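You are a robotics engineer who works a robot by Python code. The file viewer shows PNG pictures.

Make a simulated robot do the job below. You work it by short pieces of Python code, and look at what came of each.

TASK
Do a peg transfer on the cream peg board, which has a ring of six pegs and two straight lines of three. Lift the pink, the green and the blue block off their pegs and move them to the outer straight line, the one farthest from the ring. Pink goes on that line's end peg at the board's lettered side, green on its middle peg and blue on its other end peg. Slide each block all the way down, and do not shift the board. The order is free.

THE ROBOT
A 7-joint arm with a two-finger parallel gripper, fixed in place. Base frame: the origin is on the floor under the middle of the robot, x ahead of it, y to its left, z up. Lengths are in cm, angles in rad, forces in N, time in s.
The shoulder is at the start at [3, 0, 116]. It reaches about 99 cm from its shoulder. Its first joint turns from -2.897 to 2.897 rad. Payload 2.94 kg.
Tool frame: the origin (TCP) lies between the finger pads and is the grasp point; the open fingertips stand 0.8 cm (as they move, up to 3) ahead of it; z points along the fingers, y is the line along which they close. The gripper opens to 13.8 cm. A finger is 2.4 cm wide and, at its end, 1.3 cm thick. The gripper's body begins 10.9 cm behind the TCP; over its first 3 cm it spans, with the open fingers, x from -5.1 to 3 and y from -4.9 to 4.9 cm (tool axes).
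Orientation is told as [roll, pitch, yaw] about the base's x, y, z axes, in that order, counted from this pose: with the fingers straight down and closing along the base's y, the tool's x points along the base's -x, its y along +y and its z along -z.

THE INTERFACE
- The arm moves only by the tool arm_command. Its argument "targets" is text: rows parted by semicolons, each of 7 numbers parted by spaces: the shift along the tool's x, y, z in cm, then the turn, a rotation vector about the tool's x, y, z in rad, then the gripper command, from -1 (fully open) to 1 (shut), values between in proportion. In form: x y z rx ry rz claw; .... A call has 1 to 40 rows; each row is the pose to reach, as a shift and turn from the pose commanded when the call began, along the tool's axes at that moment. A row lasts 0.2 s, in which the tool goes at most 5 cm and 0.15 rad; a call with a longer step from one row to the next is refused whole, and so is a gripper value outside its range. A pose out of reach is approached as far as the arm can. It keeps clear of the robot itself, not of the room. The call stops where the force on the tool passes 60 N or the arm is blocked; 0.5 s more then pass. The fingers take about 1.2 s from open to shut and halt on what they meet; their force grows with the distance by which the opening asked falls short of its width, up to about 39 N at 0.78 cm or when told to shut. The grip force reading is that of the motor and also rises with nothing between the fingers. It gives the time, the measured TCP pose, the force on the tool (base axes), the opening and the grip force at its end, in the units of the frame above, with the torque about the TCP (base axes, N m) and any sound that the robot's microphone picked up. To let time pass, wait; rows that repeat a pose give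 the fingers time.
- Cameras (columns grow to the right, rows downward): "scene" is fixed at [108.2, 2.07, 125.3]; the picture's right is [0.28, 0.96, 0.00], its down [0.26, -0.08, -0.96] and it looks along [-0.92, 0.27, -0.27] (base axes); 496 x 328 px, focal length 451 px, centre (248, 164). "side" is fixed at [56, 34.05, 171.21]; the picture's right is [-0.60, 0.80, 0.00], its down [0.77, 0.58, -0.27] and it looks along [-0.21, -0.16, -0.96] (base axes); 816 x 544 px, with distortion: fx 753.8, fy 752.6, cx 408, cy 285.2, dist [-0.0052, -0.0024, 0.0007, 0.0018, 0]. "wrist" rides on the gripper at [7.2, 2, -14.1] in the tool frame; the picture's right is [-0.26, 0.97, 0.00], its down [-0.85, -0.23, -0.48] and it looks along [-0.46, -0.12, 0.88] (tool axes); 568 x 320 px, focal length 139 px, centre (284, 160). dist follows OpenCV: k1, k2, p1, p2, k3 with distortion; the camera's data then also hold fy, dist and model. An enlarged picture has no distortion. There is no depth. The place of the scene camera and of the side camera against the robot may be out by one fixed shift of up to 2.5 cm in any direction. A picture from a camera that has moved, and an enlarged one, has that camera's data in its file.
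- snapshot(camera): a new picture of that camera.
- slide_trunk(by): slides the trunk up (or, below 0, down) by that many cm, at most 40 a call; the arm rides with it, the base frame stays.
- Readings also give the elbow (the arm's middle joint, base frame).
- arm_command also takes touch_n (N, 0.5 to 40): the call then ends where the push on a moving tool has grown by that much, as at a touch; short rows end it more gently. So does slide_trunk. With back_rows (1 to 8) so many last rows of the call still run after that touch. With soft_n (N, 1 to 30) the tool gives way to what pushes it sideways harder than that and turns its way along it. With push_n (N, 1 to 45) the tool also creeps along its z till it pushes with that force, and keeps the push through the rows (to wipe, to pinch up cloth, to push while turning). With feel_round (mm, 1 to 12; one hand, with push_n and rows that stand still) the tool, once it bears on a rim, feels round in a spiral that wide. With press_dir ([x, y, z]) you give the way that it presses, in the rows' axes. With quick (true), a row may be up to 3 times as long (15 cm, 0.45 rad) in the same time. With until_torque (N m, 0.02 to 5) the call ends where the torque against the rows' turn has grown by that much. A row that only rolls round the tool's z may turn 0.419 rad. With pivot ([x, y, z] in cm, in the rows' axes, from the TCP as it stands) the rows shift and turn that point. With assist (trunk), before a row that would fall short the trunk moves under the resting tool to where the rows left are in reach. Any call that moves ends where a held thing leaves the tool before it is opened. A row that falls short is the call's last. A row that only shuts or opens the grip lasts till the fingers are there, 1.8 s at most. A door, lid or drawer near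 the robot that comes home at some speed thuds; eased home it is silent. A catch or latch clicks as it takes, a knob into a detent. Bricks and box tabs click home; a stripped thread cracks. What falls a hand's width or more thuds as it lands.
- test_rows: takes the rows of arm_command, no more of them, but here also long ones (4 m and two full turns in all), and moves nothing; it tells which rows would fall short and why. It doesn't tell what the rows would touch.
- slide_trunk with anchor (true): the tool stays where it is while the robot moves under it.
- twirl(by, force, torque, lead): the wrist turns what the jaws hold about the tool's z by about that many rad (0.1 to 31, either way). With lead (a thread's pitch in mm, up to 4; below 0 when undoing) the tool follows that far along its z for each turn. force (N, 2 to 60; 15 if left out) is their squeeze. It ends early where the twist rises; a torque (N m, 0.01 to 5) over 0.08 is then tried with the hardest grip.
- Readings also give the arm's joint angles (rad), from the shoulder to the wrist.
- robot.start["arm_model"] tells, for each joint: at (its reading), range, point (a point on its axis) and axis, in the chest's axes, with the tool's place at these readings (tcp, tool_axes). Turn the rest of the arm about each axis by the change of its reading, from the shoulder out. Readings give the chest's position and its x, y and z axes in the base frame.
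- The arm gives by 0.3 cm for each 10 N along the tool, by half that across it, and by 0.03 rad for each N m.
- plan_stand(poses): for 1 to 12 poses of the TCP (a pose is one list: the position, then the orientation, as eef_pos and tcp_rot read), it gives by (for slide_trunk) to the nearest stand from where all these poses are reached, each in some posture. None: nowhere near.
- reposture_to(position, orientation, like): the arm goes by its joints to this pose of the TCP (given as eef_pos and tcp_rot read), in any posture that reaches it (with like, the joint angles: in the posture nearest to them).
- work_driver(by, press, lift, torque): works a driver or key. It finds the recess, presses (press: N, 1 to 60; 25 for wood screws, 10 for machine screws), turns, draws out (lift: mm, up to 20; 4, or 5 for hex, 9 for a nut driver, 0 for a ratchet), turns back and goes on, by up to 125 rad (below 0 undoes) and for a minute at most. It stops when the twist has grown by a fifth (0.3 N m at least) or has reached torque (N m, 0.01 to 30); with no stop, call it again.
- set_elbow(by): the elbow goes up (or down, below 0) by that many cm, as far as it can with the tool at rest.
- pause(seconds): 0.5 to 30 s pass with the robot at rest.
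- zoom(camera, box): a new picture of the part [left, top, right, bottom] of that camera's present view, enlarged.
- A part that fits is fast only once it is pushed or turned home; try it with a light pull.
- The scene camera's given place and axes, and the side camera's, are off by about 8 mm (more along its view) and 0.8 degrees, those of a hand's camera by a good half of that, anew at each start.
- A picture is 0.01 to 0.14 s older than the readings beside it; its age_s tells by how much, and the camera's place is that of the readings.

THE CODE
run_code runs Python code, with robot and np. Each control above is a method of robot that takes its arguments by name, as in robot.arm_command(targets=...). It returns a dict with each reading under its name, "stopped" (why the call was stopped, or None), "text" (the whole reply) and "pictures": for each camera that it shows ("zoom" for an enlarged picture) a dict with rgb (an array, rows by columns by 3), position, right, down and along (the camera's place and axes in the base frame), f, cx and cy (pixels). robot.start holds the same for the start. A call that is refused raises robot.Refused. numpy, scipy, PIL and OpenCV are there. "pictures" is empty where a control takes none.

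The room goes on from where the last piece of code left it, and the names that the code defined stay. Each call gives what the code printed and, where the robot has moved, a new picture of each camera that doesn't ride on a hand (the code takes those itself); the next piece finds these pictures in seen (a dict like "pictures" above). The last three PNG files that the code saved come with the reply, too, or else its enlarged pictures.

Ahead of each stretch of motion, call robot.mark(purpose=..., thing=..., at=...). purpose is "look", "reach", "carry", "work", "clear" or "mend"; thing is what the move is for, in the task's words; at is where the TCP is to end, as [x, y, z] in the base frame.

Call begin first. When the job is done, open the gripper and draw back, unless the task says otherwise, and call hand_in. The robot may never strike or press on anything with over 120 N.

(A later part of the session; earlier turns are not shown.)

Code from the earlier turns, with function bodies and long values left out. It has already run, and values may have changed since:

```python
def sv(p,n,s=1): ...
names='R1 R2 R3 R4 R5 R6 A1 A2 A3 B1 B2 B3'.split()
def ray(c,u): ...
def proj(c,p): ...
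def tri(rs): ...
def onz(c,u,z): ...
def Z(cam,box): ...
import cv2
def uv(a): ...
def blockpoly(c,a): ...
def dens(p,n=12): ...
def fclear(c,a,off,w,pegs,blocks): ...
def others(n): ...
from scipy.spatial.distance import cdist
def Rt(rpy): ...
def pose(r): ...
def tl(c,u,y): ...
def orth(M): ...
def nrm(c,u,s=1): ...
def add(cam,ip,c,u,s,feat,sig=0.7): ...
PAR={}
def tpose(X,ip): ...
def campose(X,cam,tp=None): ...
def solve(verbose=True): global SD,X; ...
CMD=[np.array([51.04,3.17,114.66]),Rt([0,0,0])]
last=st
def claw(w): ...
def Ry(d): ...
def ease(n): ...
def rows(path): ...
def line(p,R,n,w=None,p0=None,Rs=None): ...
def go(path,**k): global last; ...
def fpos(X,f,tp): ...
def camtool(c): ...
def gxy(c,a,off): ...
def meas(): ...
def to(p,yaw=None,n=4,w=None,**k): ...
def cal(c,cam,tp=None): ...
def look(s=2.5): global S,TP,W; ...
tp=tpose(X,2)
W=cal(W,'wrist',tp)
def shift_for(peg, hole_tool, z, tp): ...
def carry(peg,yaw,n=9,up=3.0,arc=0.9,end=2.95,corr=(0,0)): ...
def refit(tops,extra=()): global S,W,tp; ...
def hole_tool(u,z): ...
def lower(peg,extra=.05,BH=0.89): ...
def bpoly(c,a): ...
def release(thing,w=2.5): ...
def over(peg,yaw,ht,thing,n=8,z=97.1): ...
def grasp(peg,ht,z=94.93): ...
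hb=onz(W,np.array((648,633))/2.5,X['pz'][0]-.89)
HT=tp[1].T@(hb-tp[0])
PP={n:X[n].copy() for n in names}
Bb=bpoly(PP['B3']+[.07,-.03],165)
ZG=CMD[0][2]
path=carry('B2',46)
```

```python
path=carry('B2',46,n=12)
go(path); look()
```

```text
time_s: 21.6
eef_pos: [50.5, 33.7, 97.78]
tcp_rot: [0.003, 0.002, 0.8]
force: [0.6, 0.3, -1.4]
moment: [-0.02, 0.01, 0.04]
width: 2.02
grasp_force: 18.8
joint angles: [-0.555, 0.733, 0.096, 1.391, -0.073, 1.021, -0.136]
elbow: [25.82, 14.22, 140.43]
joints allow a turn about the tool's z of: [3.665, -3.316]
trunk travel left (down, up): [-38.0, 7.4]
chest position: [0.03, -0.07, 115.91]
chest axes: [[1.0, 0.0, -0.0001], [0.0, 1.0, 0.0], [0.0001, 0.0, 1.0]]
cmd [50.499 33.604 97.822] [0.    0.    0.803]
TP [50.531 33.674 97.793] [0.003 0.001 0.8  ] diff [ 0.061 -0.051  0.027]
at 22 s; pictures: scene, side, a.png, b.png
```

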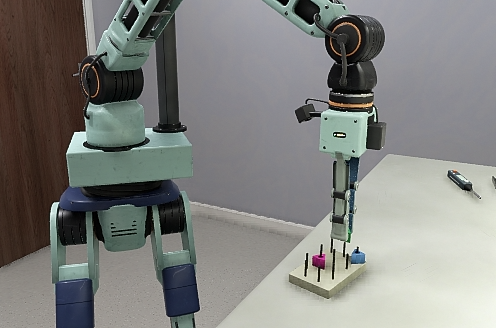

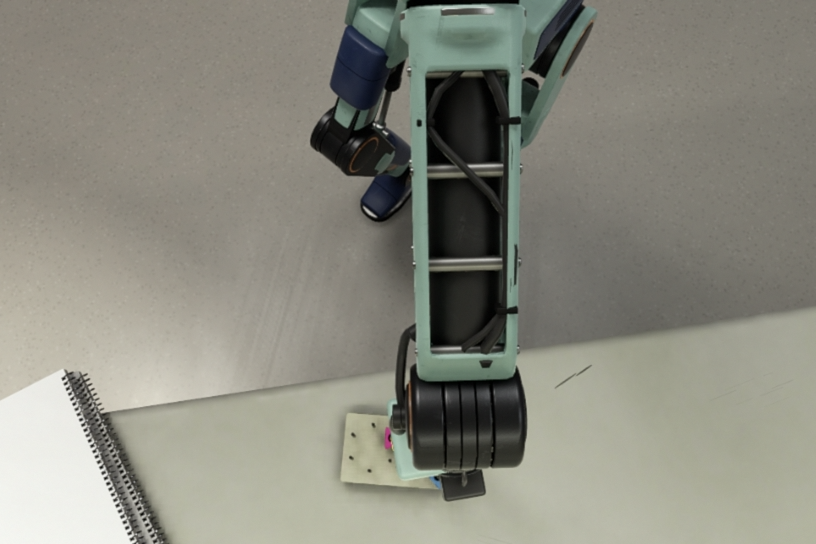

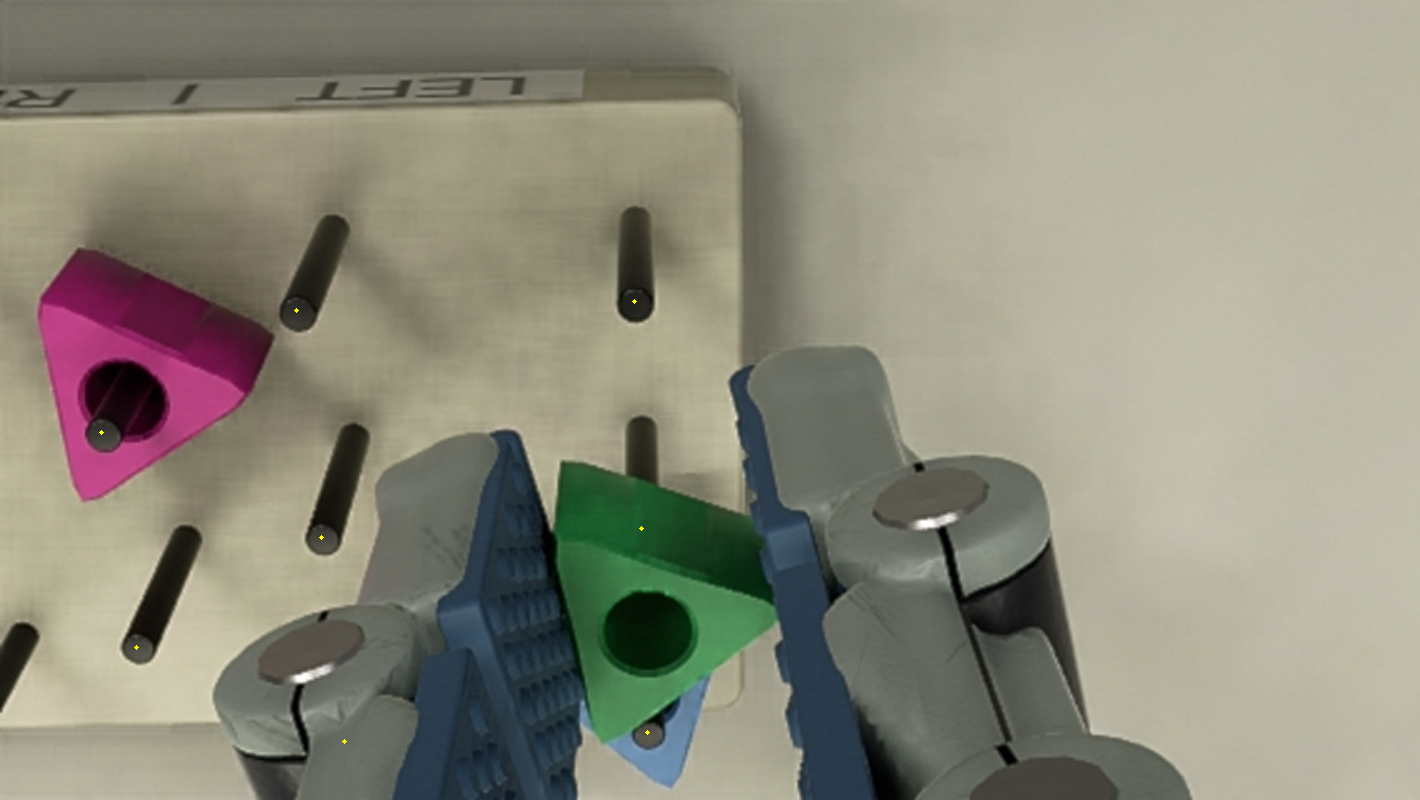

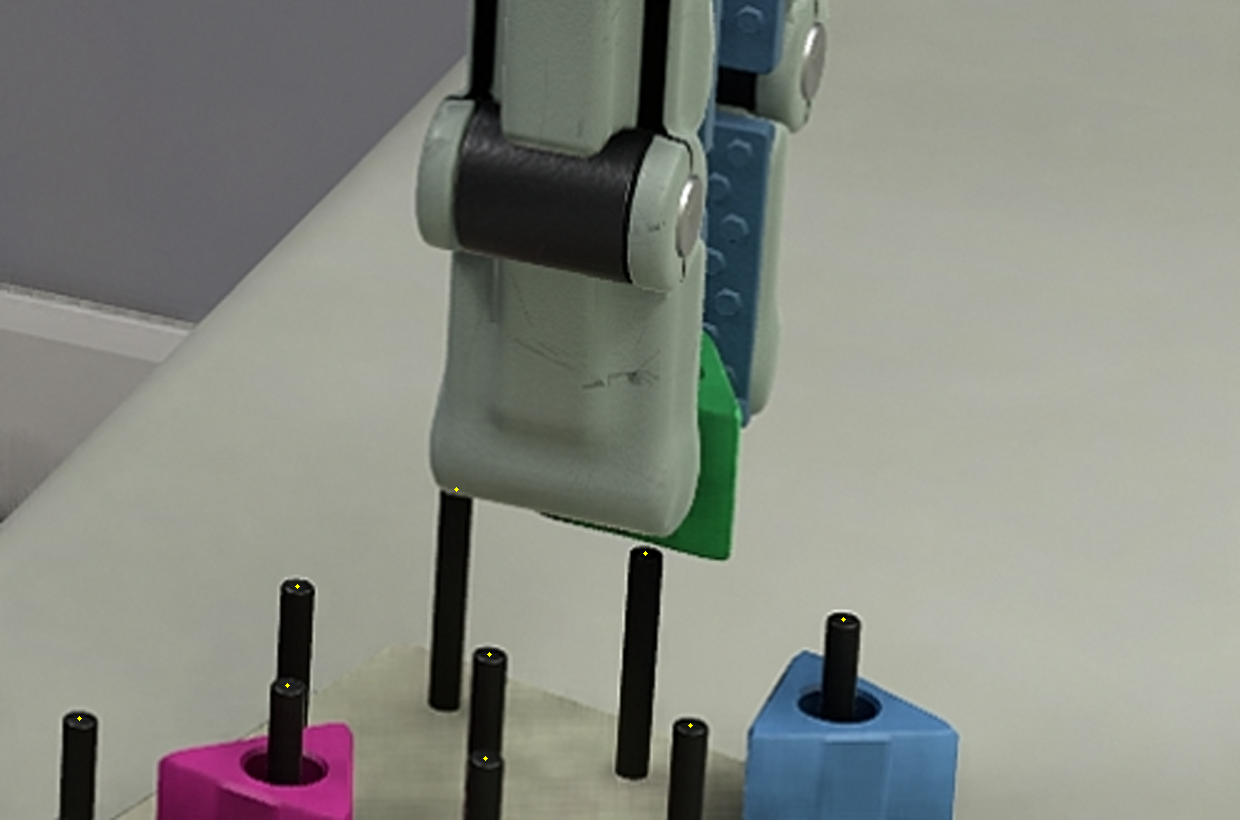

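```python
refit(dict(R3=(104,435),R4=(138,650),A1=(298,314),A2=(323,540),B1=(636,305),B3=(649,735)))
HT=hole_tool((649,633),HT[2])
e=tp[1].T@(np.r_[X['B2'],X['pz']]-tp[0]); print(e,HT)
if np.linalg.norm((e-HT)[:2])<.2:
    lower('B2',0.04); look()
```

```text
pose corr [-0.02  -0.025  0.009 -0.     0.    -0.   ] pz [93.848] tp [50.511 33.65  97.802] cmd [50.499 33.604 97.822]
[-0.563 -0.298  3.953] [-0.595 -0.256  1.903]
[ 0.003 -0.051] -2.9796854138136917
time_s: 23.8
eef_pos: [50.56, 33.61, 94.92]
tcp_rot: [0.004, 0.001, 0.801]
force: [0.5, -0.6, -0.4]
moment: [0.01, -0.03, 0.02]
width: 2.02
grasp_force: 19.0
joint angles: [-0.555, 0.775, 0.094, 1.41, -0.079, 0.962, -0.134]
elbow: [26.05, 14.88, 139.15]
joints allow a turn about the tool's z of: [3.665, -3.316]
trunk travel left (down, up): [-38.0, 7.4]
chest position: [0.02, -0.07, 115.91]
chest axes: [[1.0, 0.0, 0.0], [0.0, 1.0, 0.0], [0.0, 0.0, 1.0]]
cmd [50.502 33.553 94.843] [0.    0.    0.803]
TP [50.499 33.629 94.888] [ 0.003 -0.     0.801] diff [-0.122  0.038 -0.063]
at 24 s; pictures: scene, side, a.png, b.png
```

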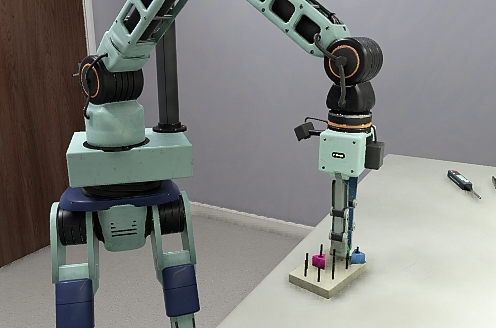

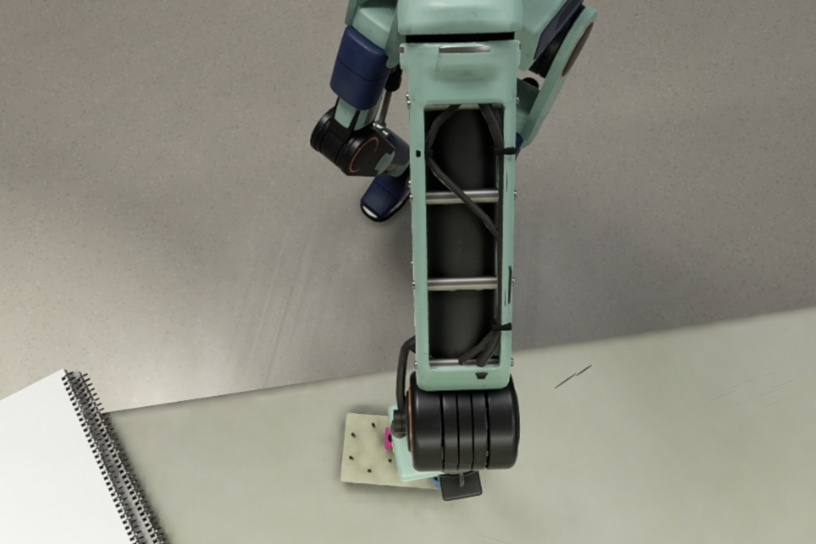

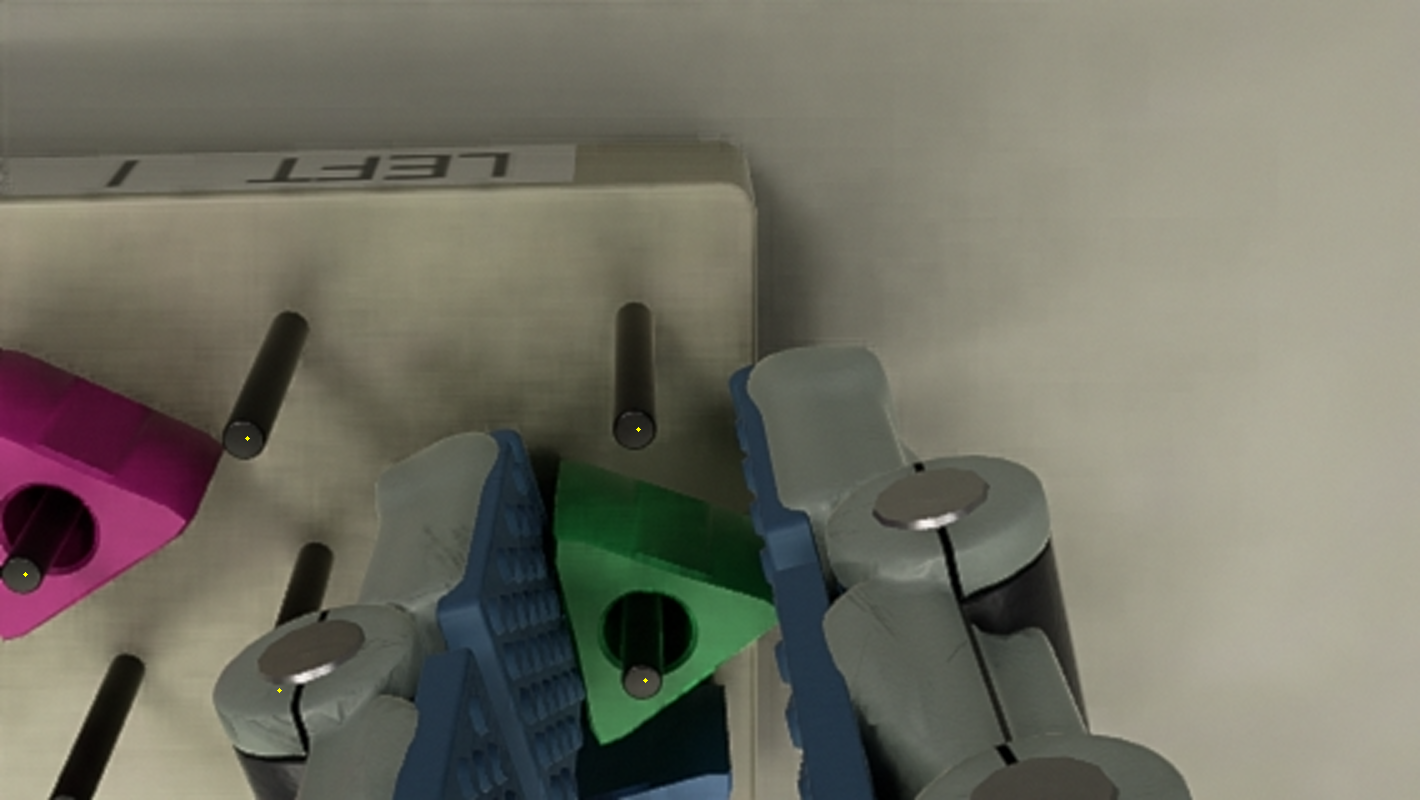

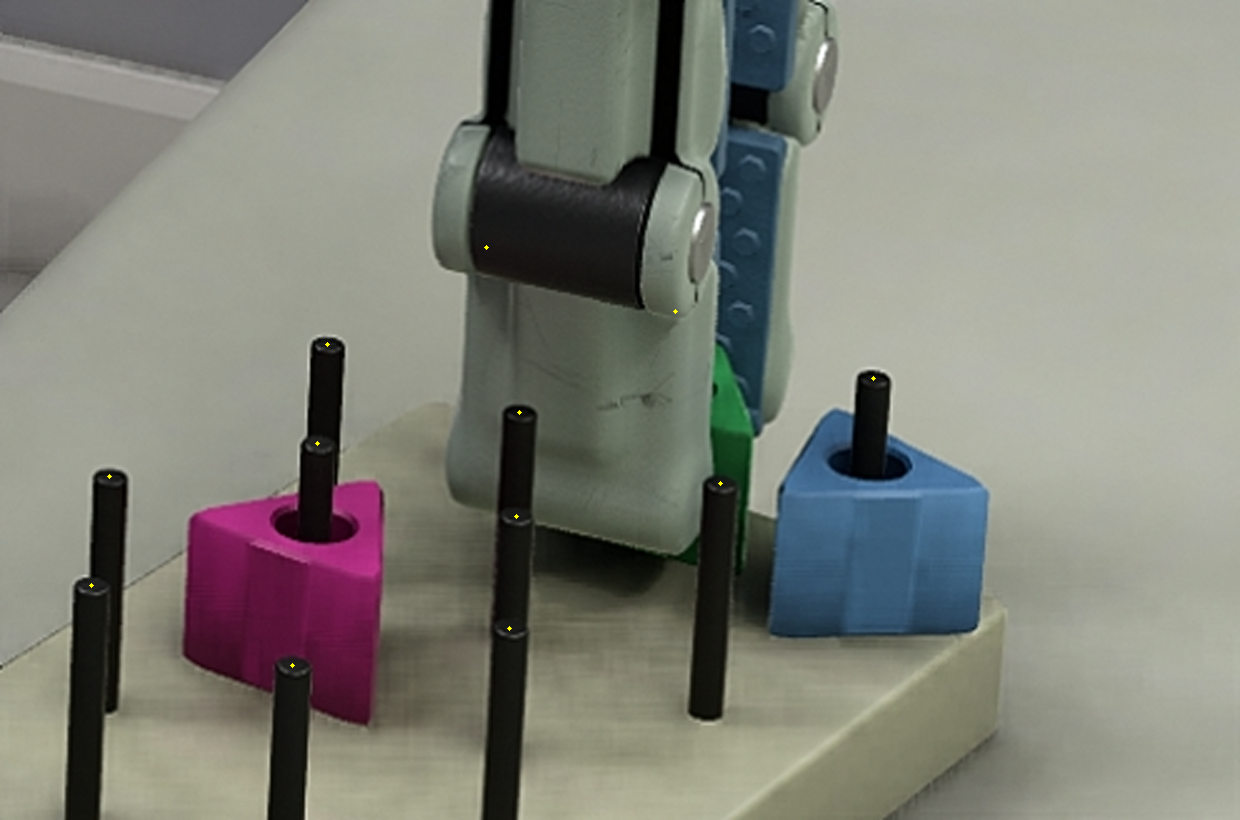

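```python
release('green block')
if not last['stopped']:
    over('R3',93,[-.6,.275],'pink block',n=9)
look()
```

```text
time_s: 25.6
eef_pos: [50.48, 33.63, 97.74]
tcp_rot: [0.004, -0.001, 0.801]
force: [0.3, 0.2, -0.4]
moment: [0.01, 0.03, -0.01]
width: 2.51
grasp_force: 0.0
joint angles: [-0.572, 0.731, 0.066, 1.395, -0.051, 1.018, -0.154]
elbow: [25.51, 14.56, 140.73]
joints allow a turn about the tool's z of: [3.665, -3.316]
trunk travel left (down, up): [-38.0, 7.4]
chest position: [0.02, -0.08, 115.88]
chest axes: [[1.0, 0.0, 0.0], [0.0, 1.0, 0.0001], [0.0, -0.0001, 1.0]]
cmd [50.502 33.553 97.643] [0.    0.    0.803]
time_s: 27.8
eef_pos: [53.08, 28.32, 97.14]
tcp_rot: [0.001, 0.0, 1.626]
force: [0.7, 0.5, -0.1]
moment: [0.0, 0.0, 0.01]
width: 2.51
grasp_force: 0.0
joint angles: [-0.353, 0.737, 0.25, 1.429, -0.197, 1.0, -0.979]
elbow: [27.68, 10.03, 140.45]
joints allow a turn about the tool's z of: [4.712, -2.443]
trunk travel left (down, up): [-38.0, 7.4]
chest position: [0.03, -0.08, 115.88]
chest axes: [[1.0, 0.0, -0.0001], [0.0, 1.0, 0.0001], [0.0001, -0.0001, 1.0]]
cmd [53.121 28.369 97.1  ] [0.    0.    1.623]
TP [53.072 28.382 97.116] [ 0.001 -0.002  1.625] diff [-0.016  0.125 -0.049]
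at 28 s; pictures: scene, side, a.png, b.png
```

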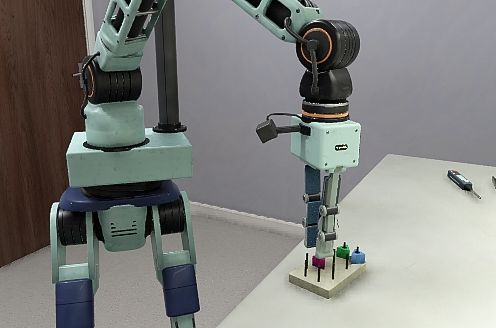

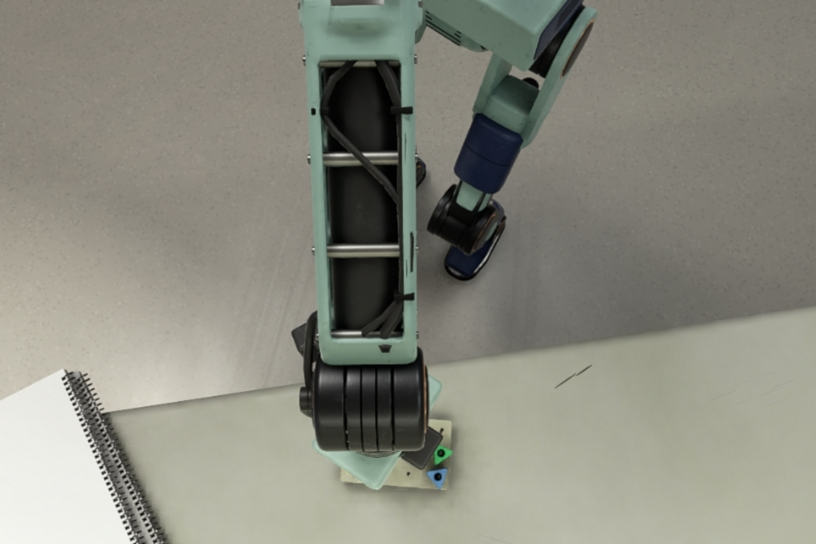

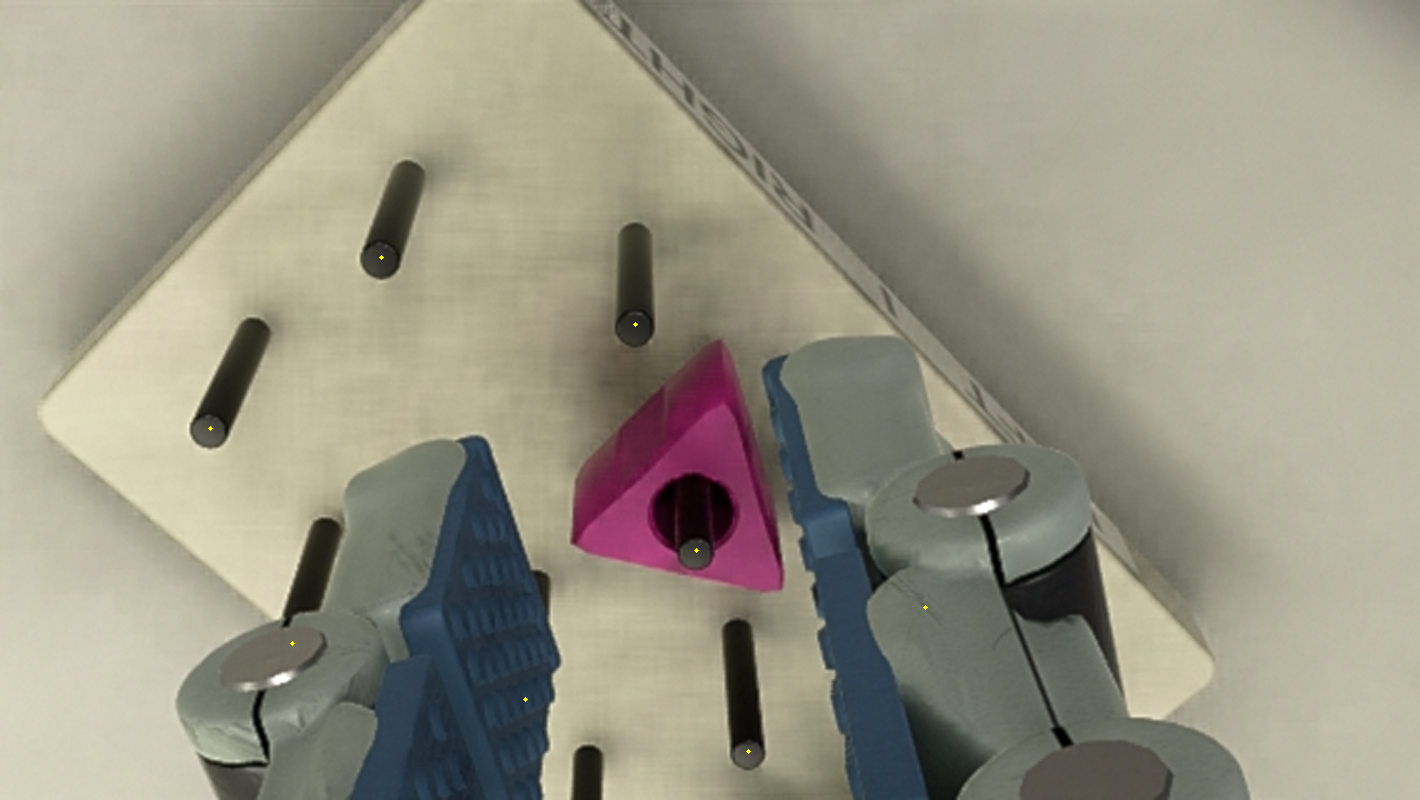

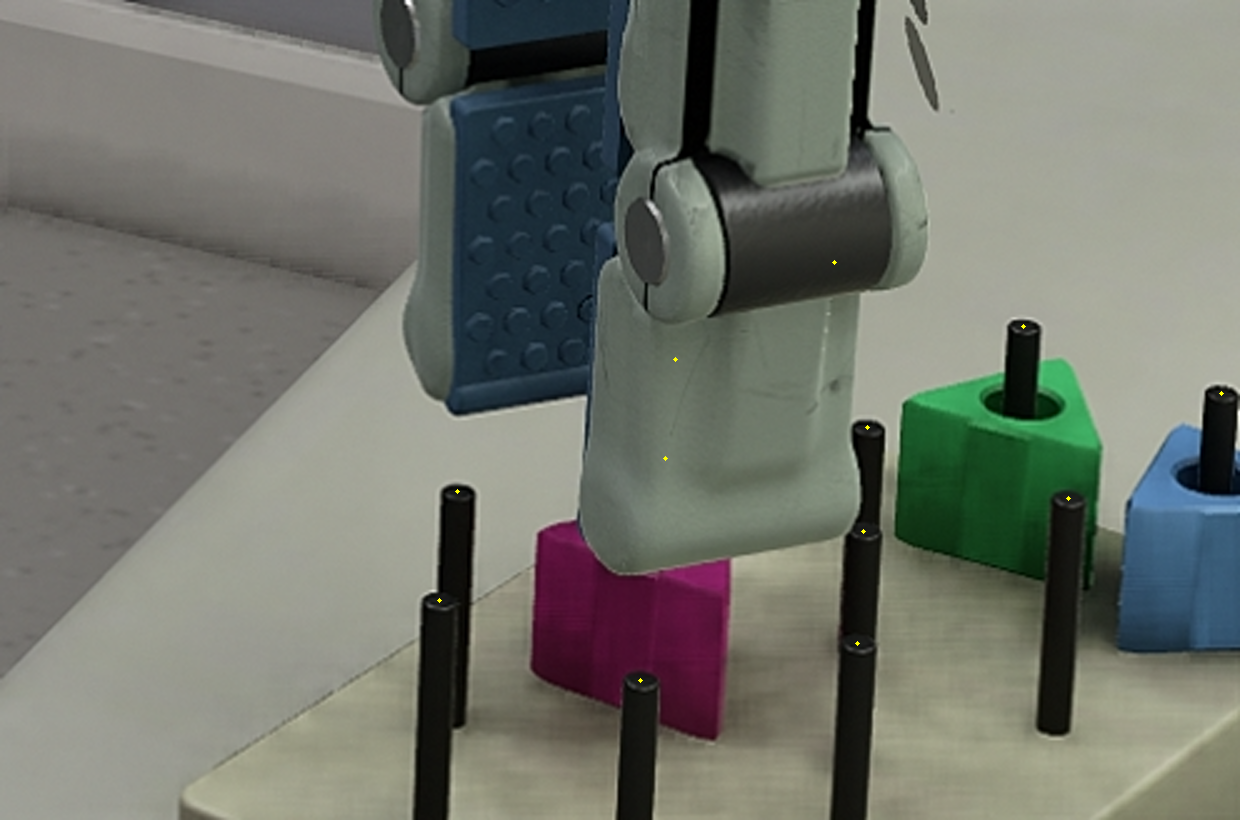

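```python
refit(dict(R6=(209,431),R1=(380,260),R2=(635,328),R3=(696,553),A2=(748,754)),[((644,241),('tool','h20',1,-1,'o3'))])
for n in ('R3','R4','A1','R2'): print(n,tp[1].T@(np.r_[X[n],X['pz']]-tp[0]))
grasp('R3',[-.6,.275]); look()
```

```text
pose corr [-0.008 -0.011 -0.032  0.     0.    -0.   ] pz [93.854] tp [53.064 28.371 97.084] cmd [53.121 28.369 97.1  ]
R3 [-0.587  0.211  3.231]
R4 [-1.701 -1.807  3.231]
A1 [-1.746  2.161  3.236]
R2 [1.708 0.25  3.226]
[ 0.064 -0.008 -2.154] [53.156 28.362 94.938]
time_s: 29.3
eef_pos: [53.12, 28.31, 94.9]
tcp_rot: [0.0, -0.001, 1.624]
force: [0.3, -0.1, 0.1]
moment: [0.0, 0.03, -0.04]
width: 2.51
grasp_force: 0.1
joint angles: [-0.354, 0.77, 0.244, 1.438, -0.206, 0.96, -0.974]
elbow: [28.31, 10.22, 139.6]
joints allow a turn about the tool's z of: [4.712, -2.443]
trunk travel left (down, up): [-38.0, 7.4]
chest position: [0.03, -0.07, 115.88]
chest axes: [[1.0, 0.0, -0.0001], [0.0, 1.0, 0.0], [0.0001, 0.0, 1.0]]
cmd [53.156 28.362 94.938] [0.    0.    1.623]
time_s: 30.1
eef_pos: [53.12, 28.31, 94.9]
tcp_rot: [0.0, -0.001, 1.624]
force: [-0.3, -0.2, 0.8]
mean force: [0.02, -0.22, 0.36]
moment: [-0.01, -0.01, 0.06]
width: 1.97
grasp_force: 19.0
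joint angles: [-0.354, 0.77, 0.244, 1.438, -0.206, 0.96, -0.974]
elbow: [28.31, 10.22, 139.6]
joints allow a turn about the tool's z of: [4.712, -2.443]
trunk travel left (down, up): [-38.0, 7.4]
chest position: [0.02, -0.07, 115.88]
chest axes: [[1.0, 0.0, 0.0], [0.0, 1.0, 0.0], [0.0, 0.0, 1.0]]
cmd [53.156 28.362 94.938] [0.    0.    1.623]
TP [53.166 28.334 94.902] [ 0.001 -0.002  1.623] diff [0.092 0.048 0.005]
at 30 s; pictures: scene, side, a.png, b.png
```

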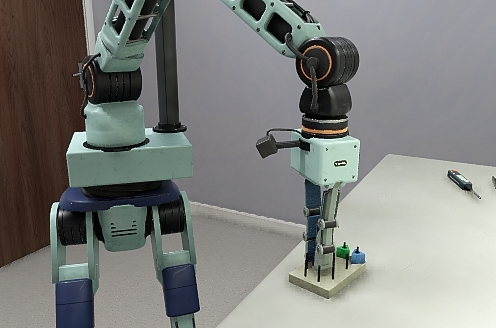

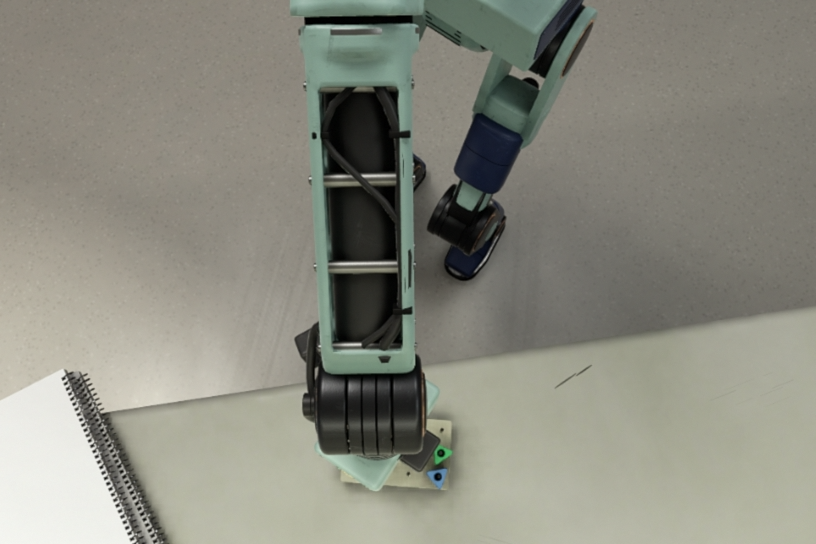

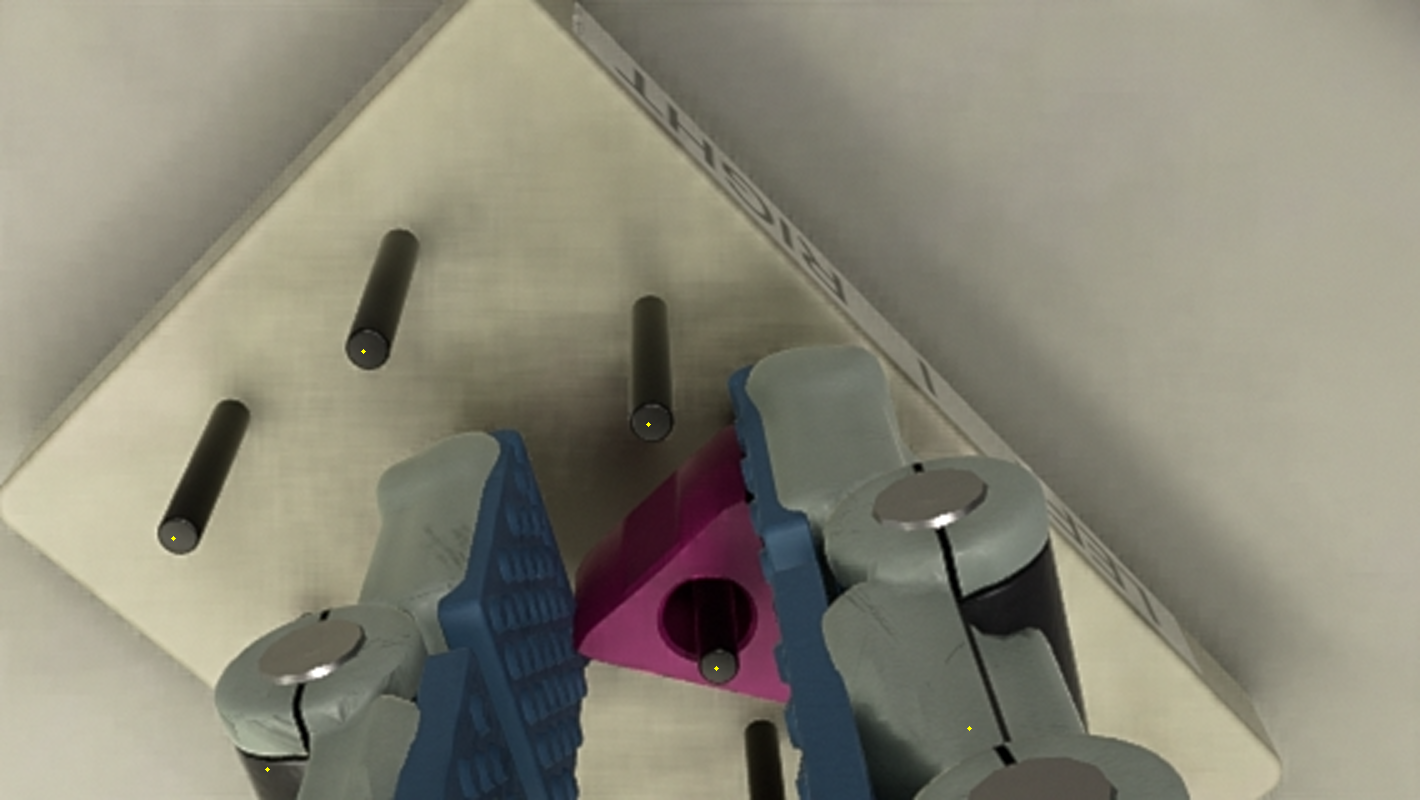

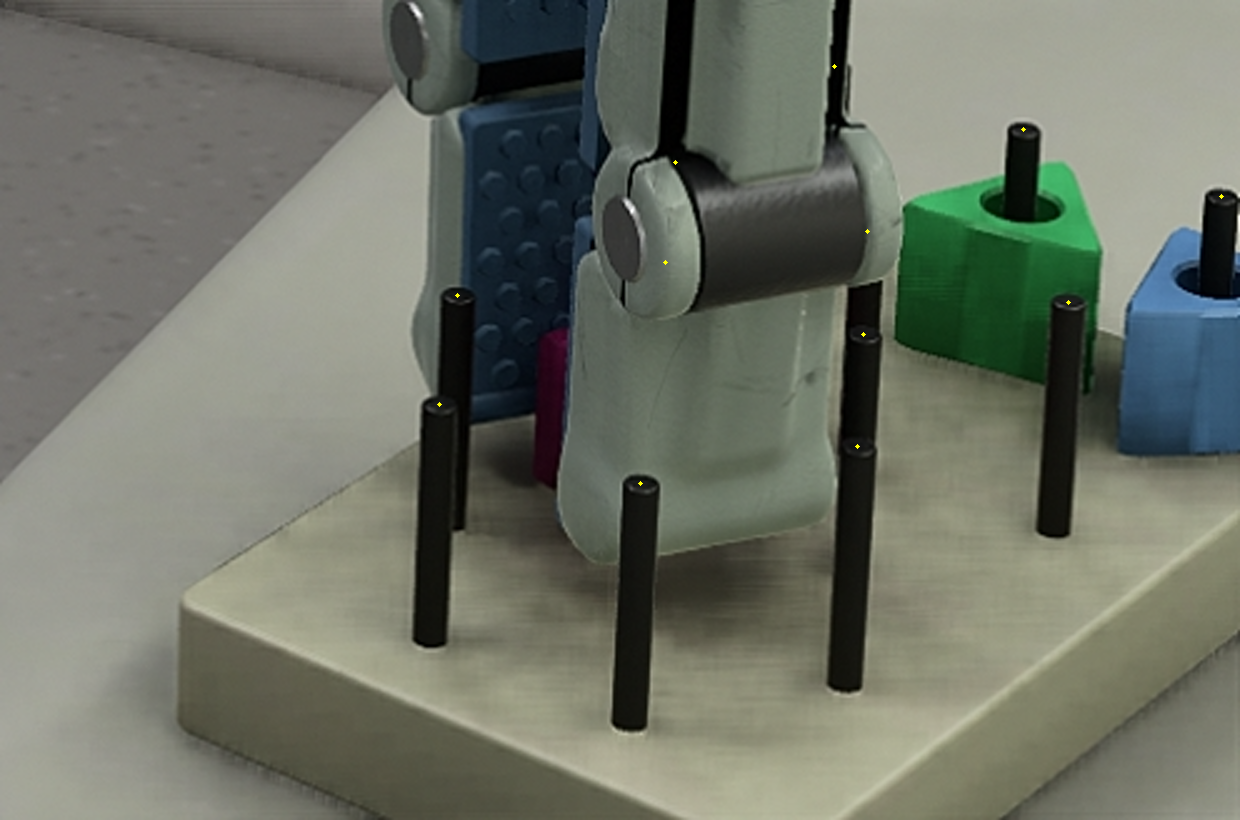

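```python
refit(dict(R6=(178,536),R1=(368,349),R2=(651,423),R3=(719,667)))
hb=onz(W,np.array((708,619))/2.5,X['pz'][0]-.89); HT=tp[1].T@(hb-tp[0]); print(hb[:2]-X['R3'],HT)
ZG=CMD[0][2]
path=carry('B1',7.5,n=16)
robot.mark(purpose='carry',thing='pink block',at=[float(path[-1][0][0]),float(path[-1][0][1]),float(ZG)])
go(path); look()
```

```text
pose corr [ 0.025  0.001  0.019 -0.    -0.     0.   ] pz [93.851] tp [53.19  28.335 94.921] cmd [53.156 28.362 94.938]
[ 0.067 -0.   ] [-0.63   0.275  1.961]
time_s: 34.7
eef_pos: [48.52, 32.16, 97.93]
tcp_rot: [0.0, -0.002, 0.13]
force: [0.2, 0.1, -0.7]
moment: [0.0, 0.0, -0.02]
width: 1.97
grasp_force: 19.0
joint angles: [-0.66, 0.67, -0.065, 1.503, 0.047, 0.97, 0.452]
elbow: [23.0, 15.16, 142.29]
joints allow a turn about the tool's z of: [3.142, -4.189]
trunk travel left (down, up): [-38.0, 7.4]
chest position: [0.02, -0.07, 115.88]
chest axes: [[1.0, 0.0, 0.0], [0.0, 1.0, 0.0], [0.0, 0.0, 1.0]]
cmd [48.571 32.278 97.888] [0.    0.    0.131]
TP [48.599 32.215 97.865] [ 0.    -0.003  0.129] diff [ 0.159  0.11  -0.129]
at 35 s; pictures: scene, side, a.png, b.png
```

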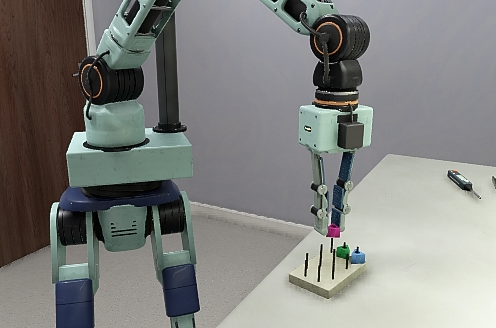

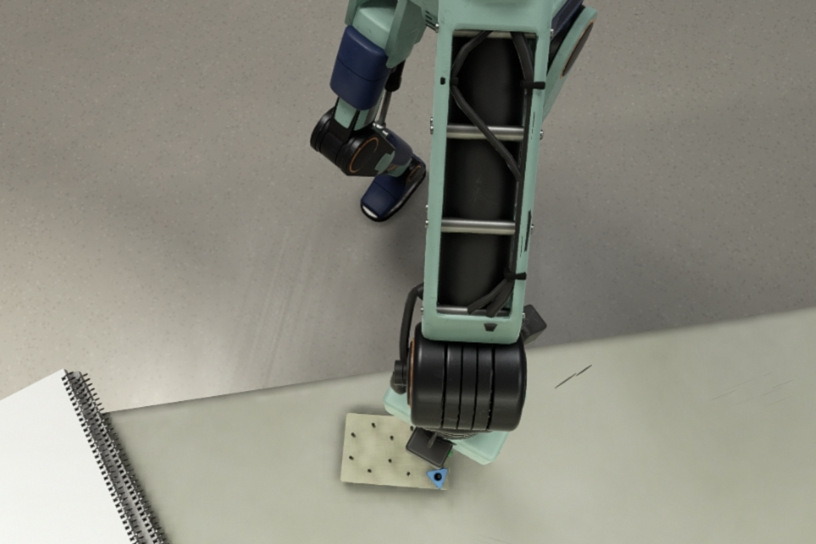

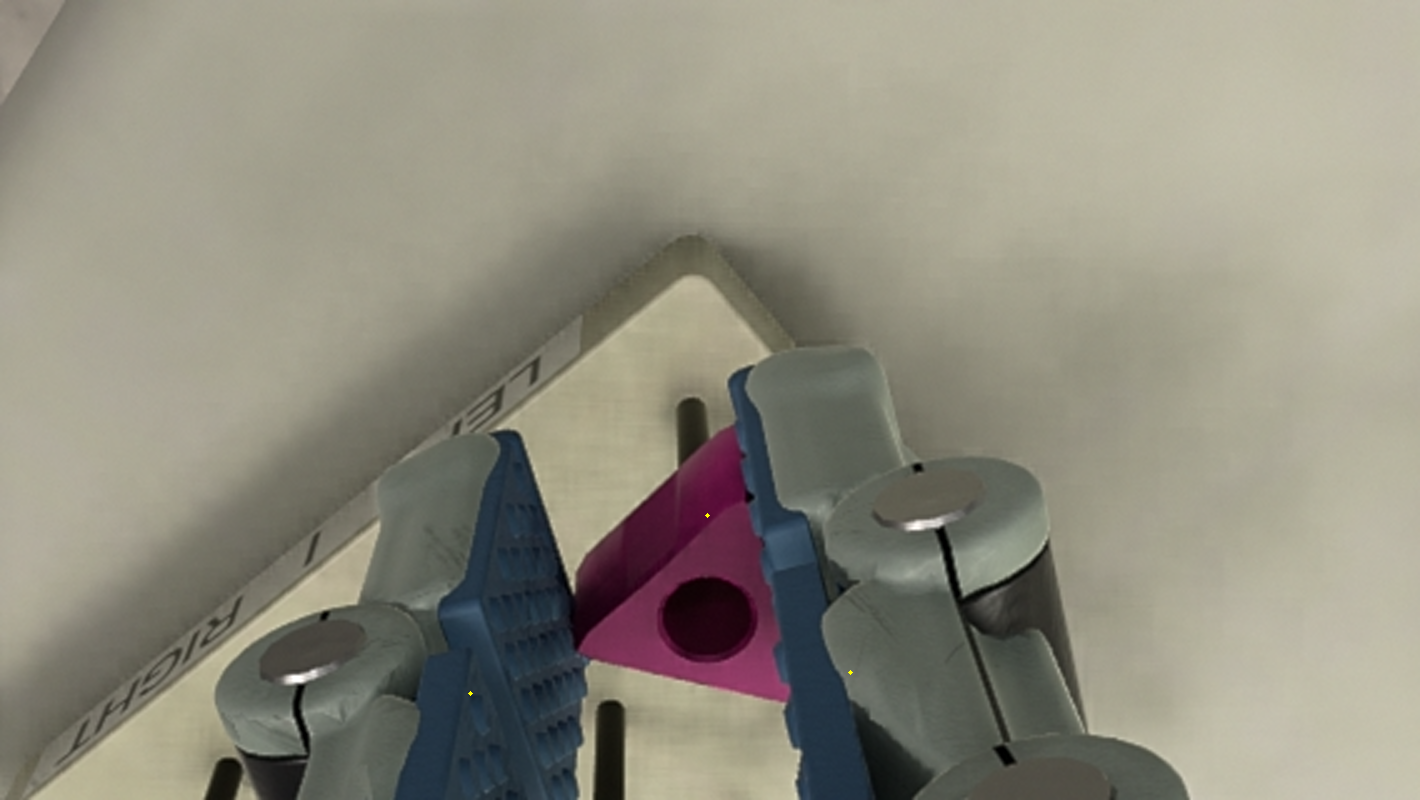

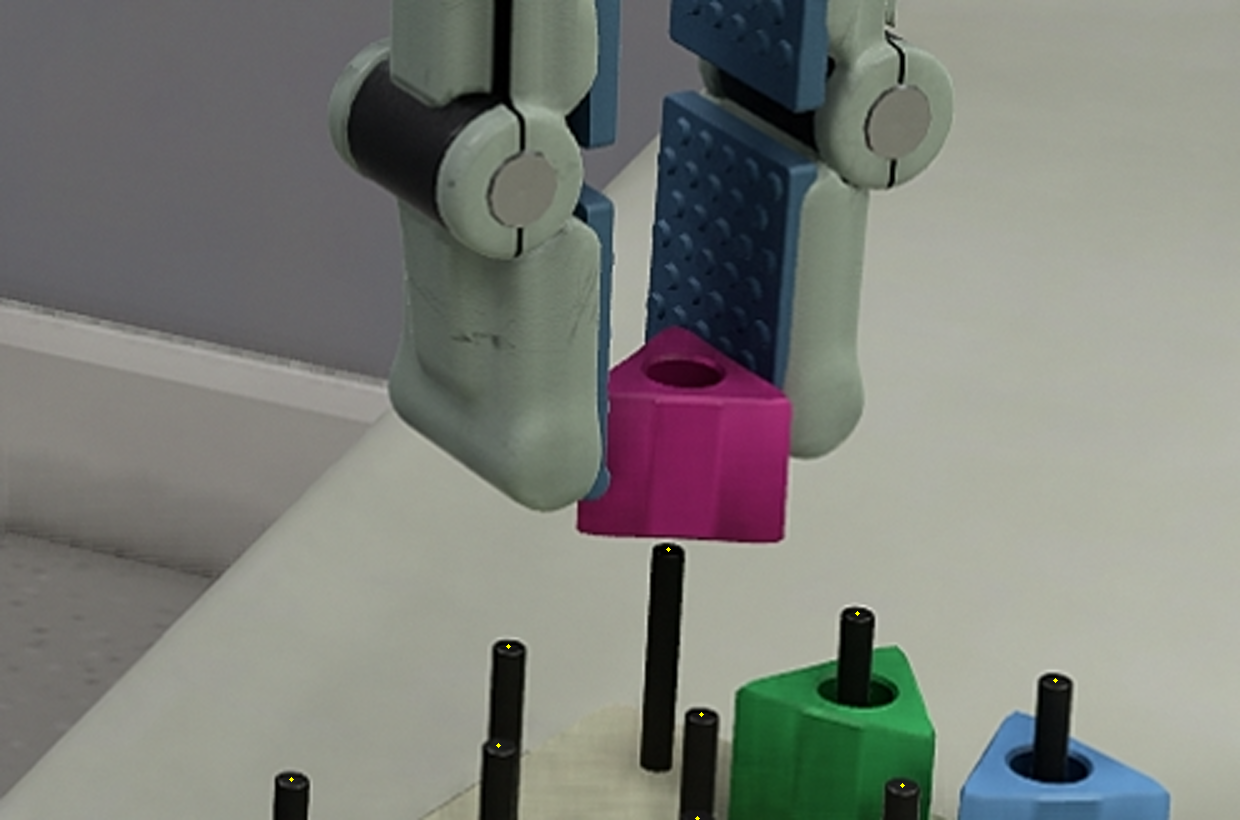

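```python
W0=W
W=cal(Z('wrist',[235,142,330,195]),'wrist',TP)
im=cv2.resize(W['rgb'],None,fx=2.5,fy=2.5,interpolation=cv2.INTER_CUBIC)
for n in names:
    u=proj(W,np.r_[X[n],X['pz']])*2.5; cv2.circle(im,(int(u[0]),int(u[1])),2,(255,255,0),-1); print(n,u)
sv(im,'a.png')
```

```text
R1 [221.375 698.837]
R2 [271.632 540.831]
R3 [481.008 509.209]
R4 [623.952 641.016]
R5 [559.539 790.268]
R6 [366.046 817.243]
A1 [544.905 335.003]
A2 [691.745 479.346]
A3 [827.766 612.835]
B1 [782.215 156.624]
B2 [925.459 314.115]
B3 [1058.148  459.913]
at 35 s; pictures: a.png
```

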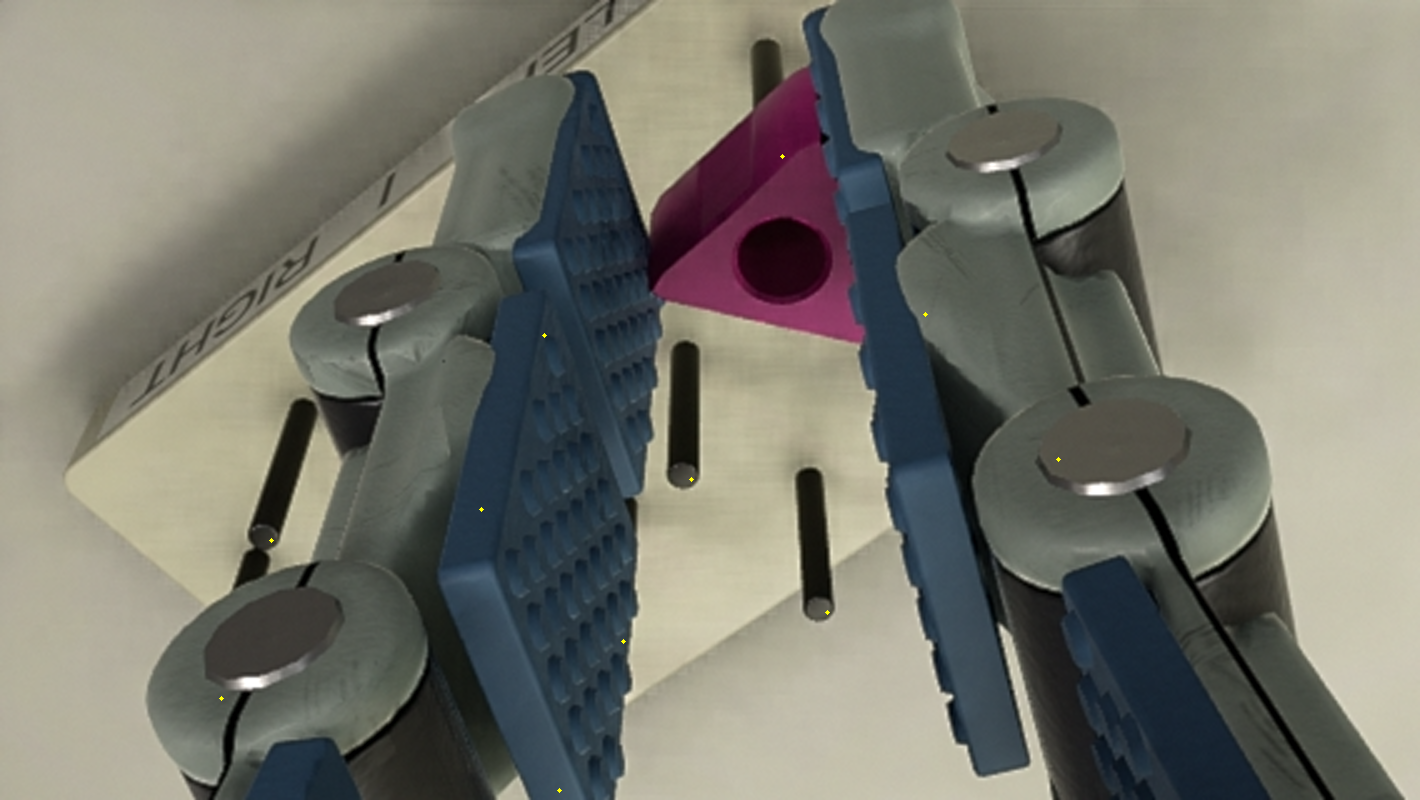

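```python
refit(dict(R2=(263,536),A2=(683,476),A3=(819,610)),[((524,189),('tool','h20',-1,-1,'o2')),((899,121),('tool','h20',-1,1,'o2'))])
HT=hole_tool((782,260),HT[2])
e=tp[1].T@(np.r_[X['B1'],X['pz']]-tp[0]); print(e,HT,proj(S,tp[0]+tp[1]@HT)*2.5)
if np.linalg.norm((e-HT)[:2])<.2:
    lower('B1',0.05); look()
```

```text
pose corr [ 0.018  0.081  0.053 -0.    -0.     0.001] pz [93.846] tp [48.618 32.297 97.918] cmd [48.571 32.278 97.888]
[-0.57   0.256  4.074] [-0.625  0.269  1.961] [682.763 369.087]
[-0.049 -0.019] -3.052851454890802
time_s: 36.9
eef_pos: [48.55, 32.31, 94.96]
tcp_rot: [0.0, -0.003, 0.132]
force: [-0.3, 0.3, 2.8]
moment: [0.0, 0.01, 0.0]
width: 1.97
grasp_force: 18.5
joint angles: [-0.658, 0.71, -0.061, 1.524, 0.049, 0.904, 0.45]
elbow: [23.74, 15.51, 141.04]
joints allow a turn about the tool's z of: [3.142, -4.189]
trunk travel left (down, up): [-38.0, 7.4]
chest position: [0.0, -0.08, 115.88]
chest axes: [[1.0, 0.0, 0.0002], [0.0, 1.0, 0.0001], [-0.0002, -0.0001, 1.0]]
cmd [48.521 32.259 94.835] [0.    0.    0.131]
TP [48.555 32.302 94.911] [ 0.002 -0.004  0.131] diff [ 0.01  -0.015 -0.097]
at 37 s; pictures: scene, side, a.png, b.png
```

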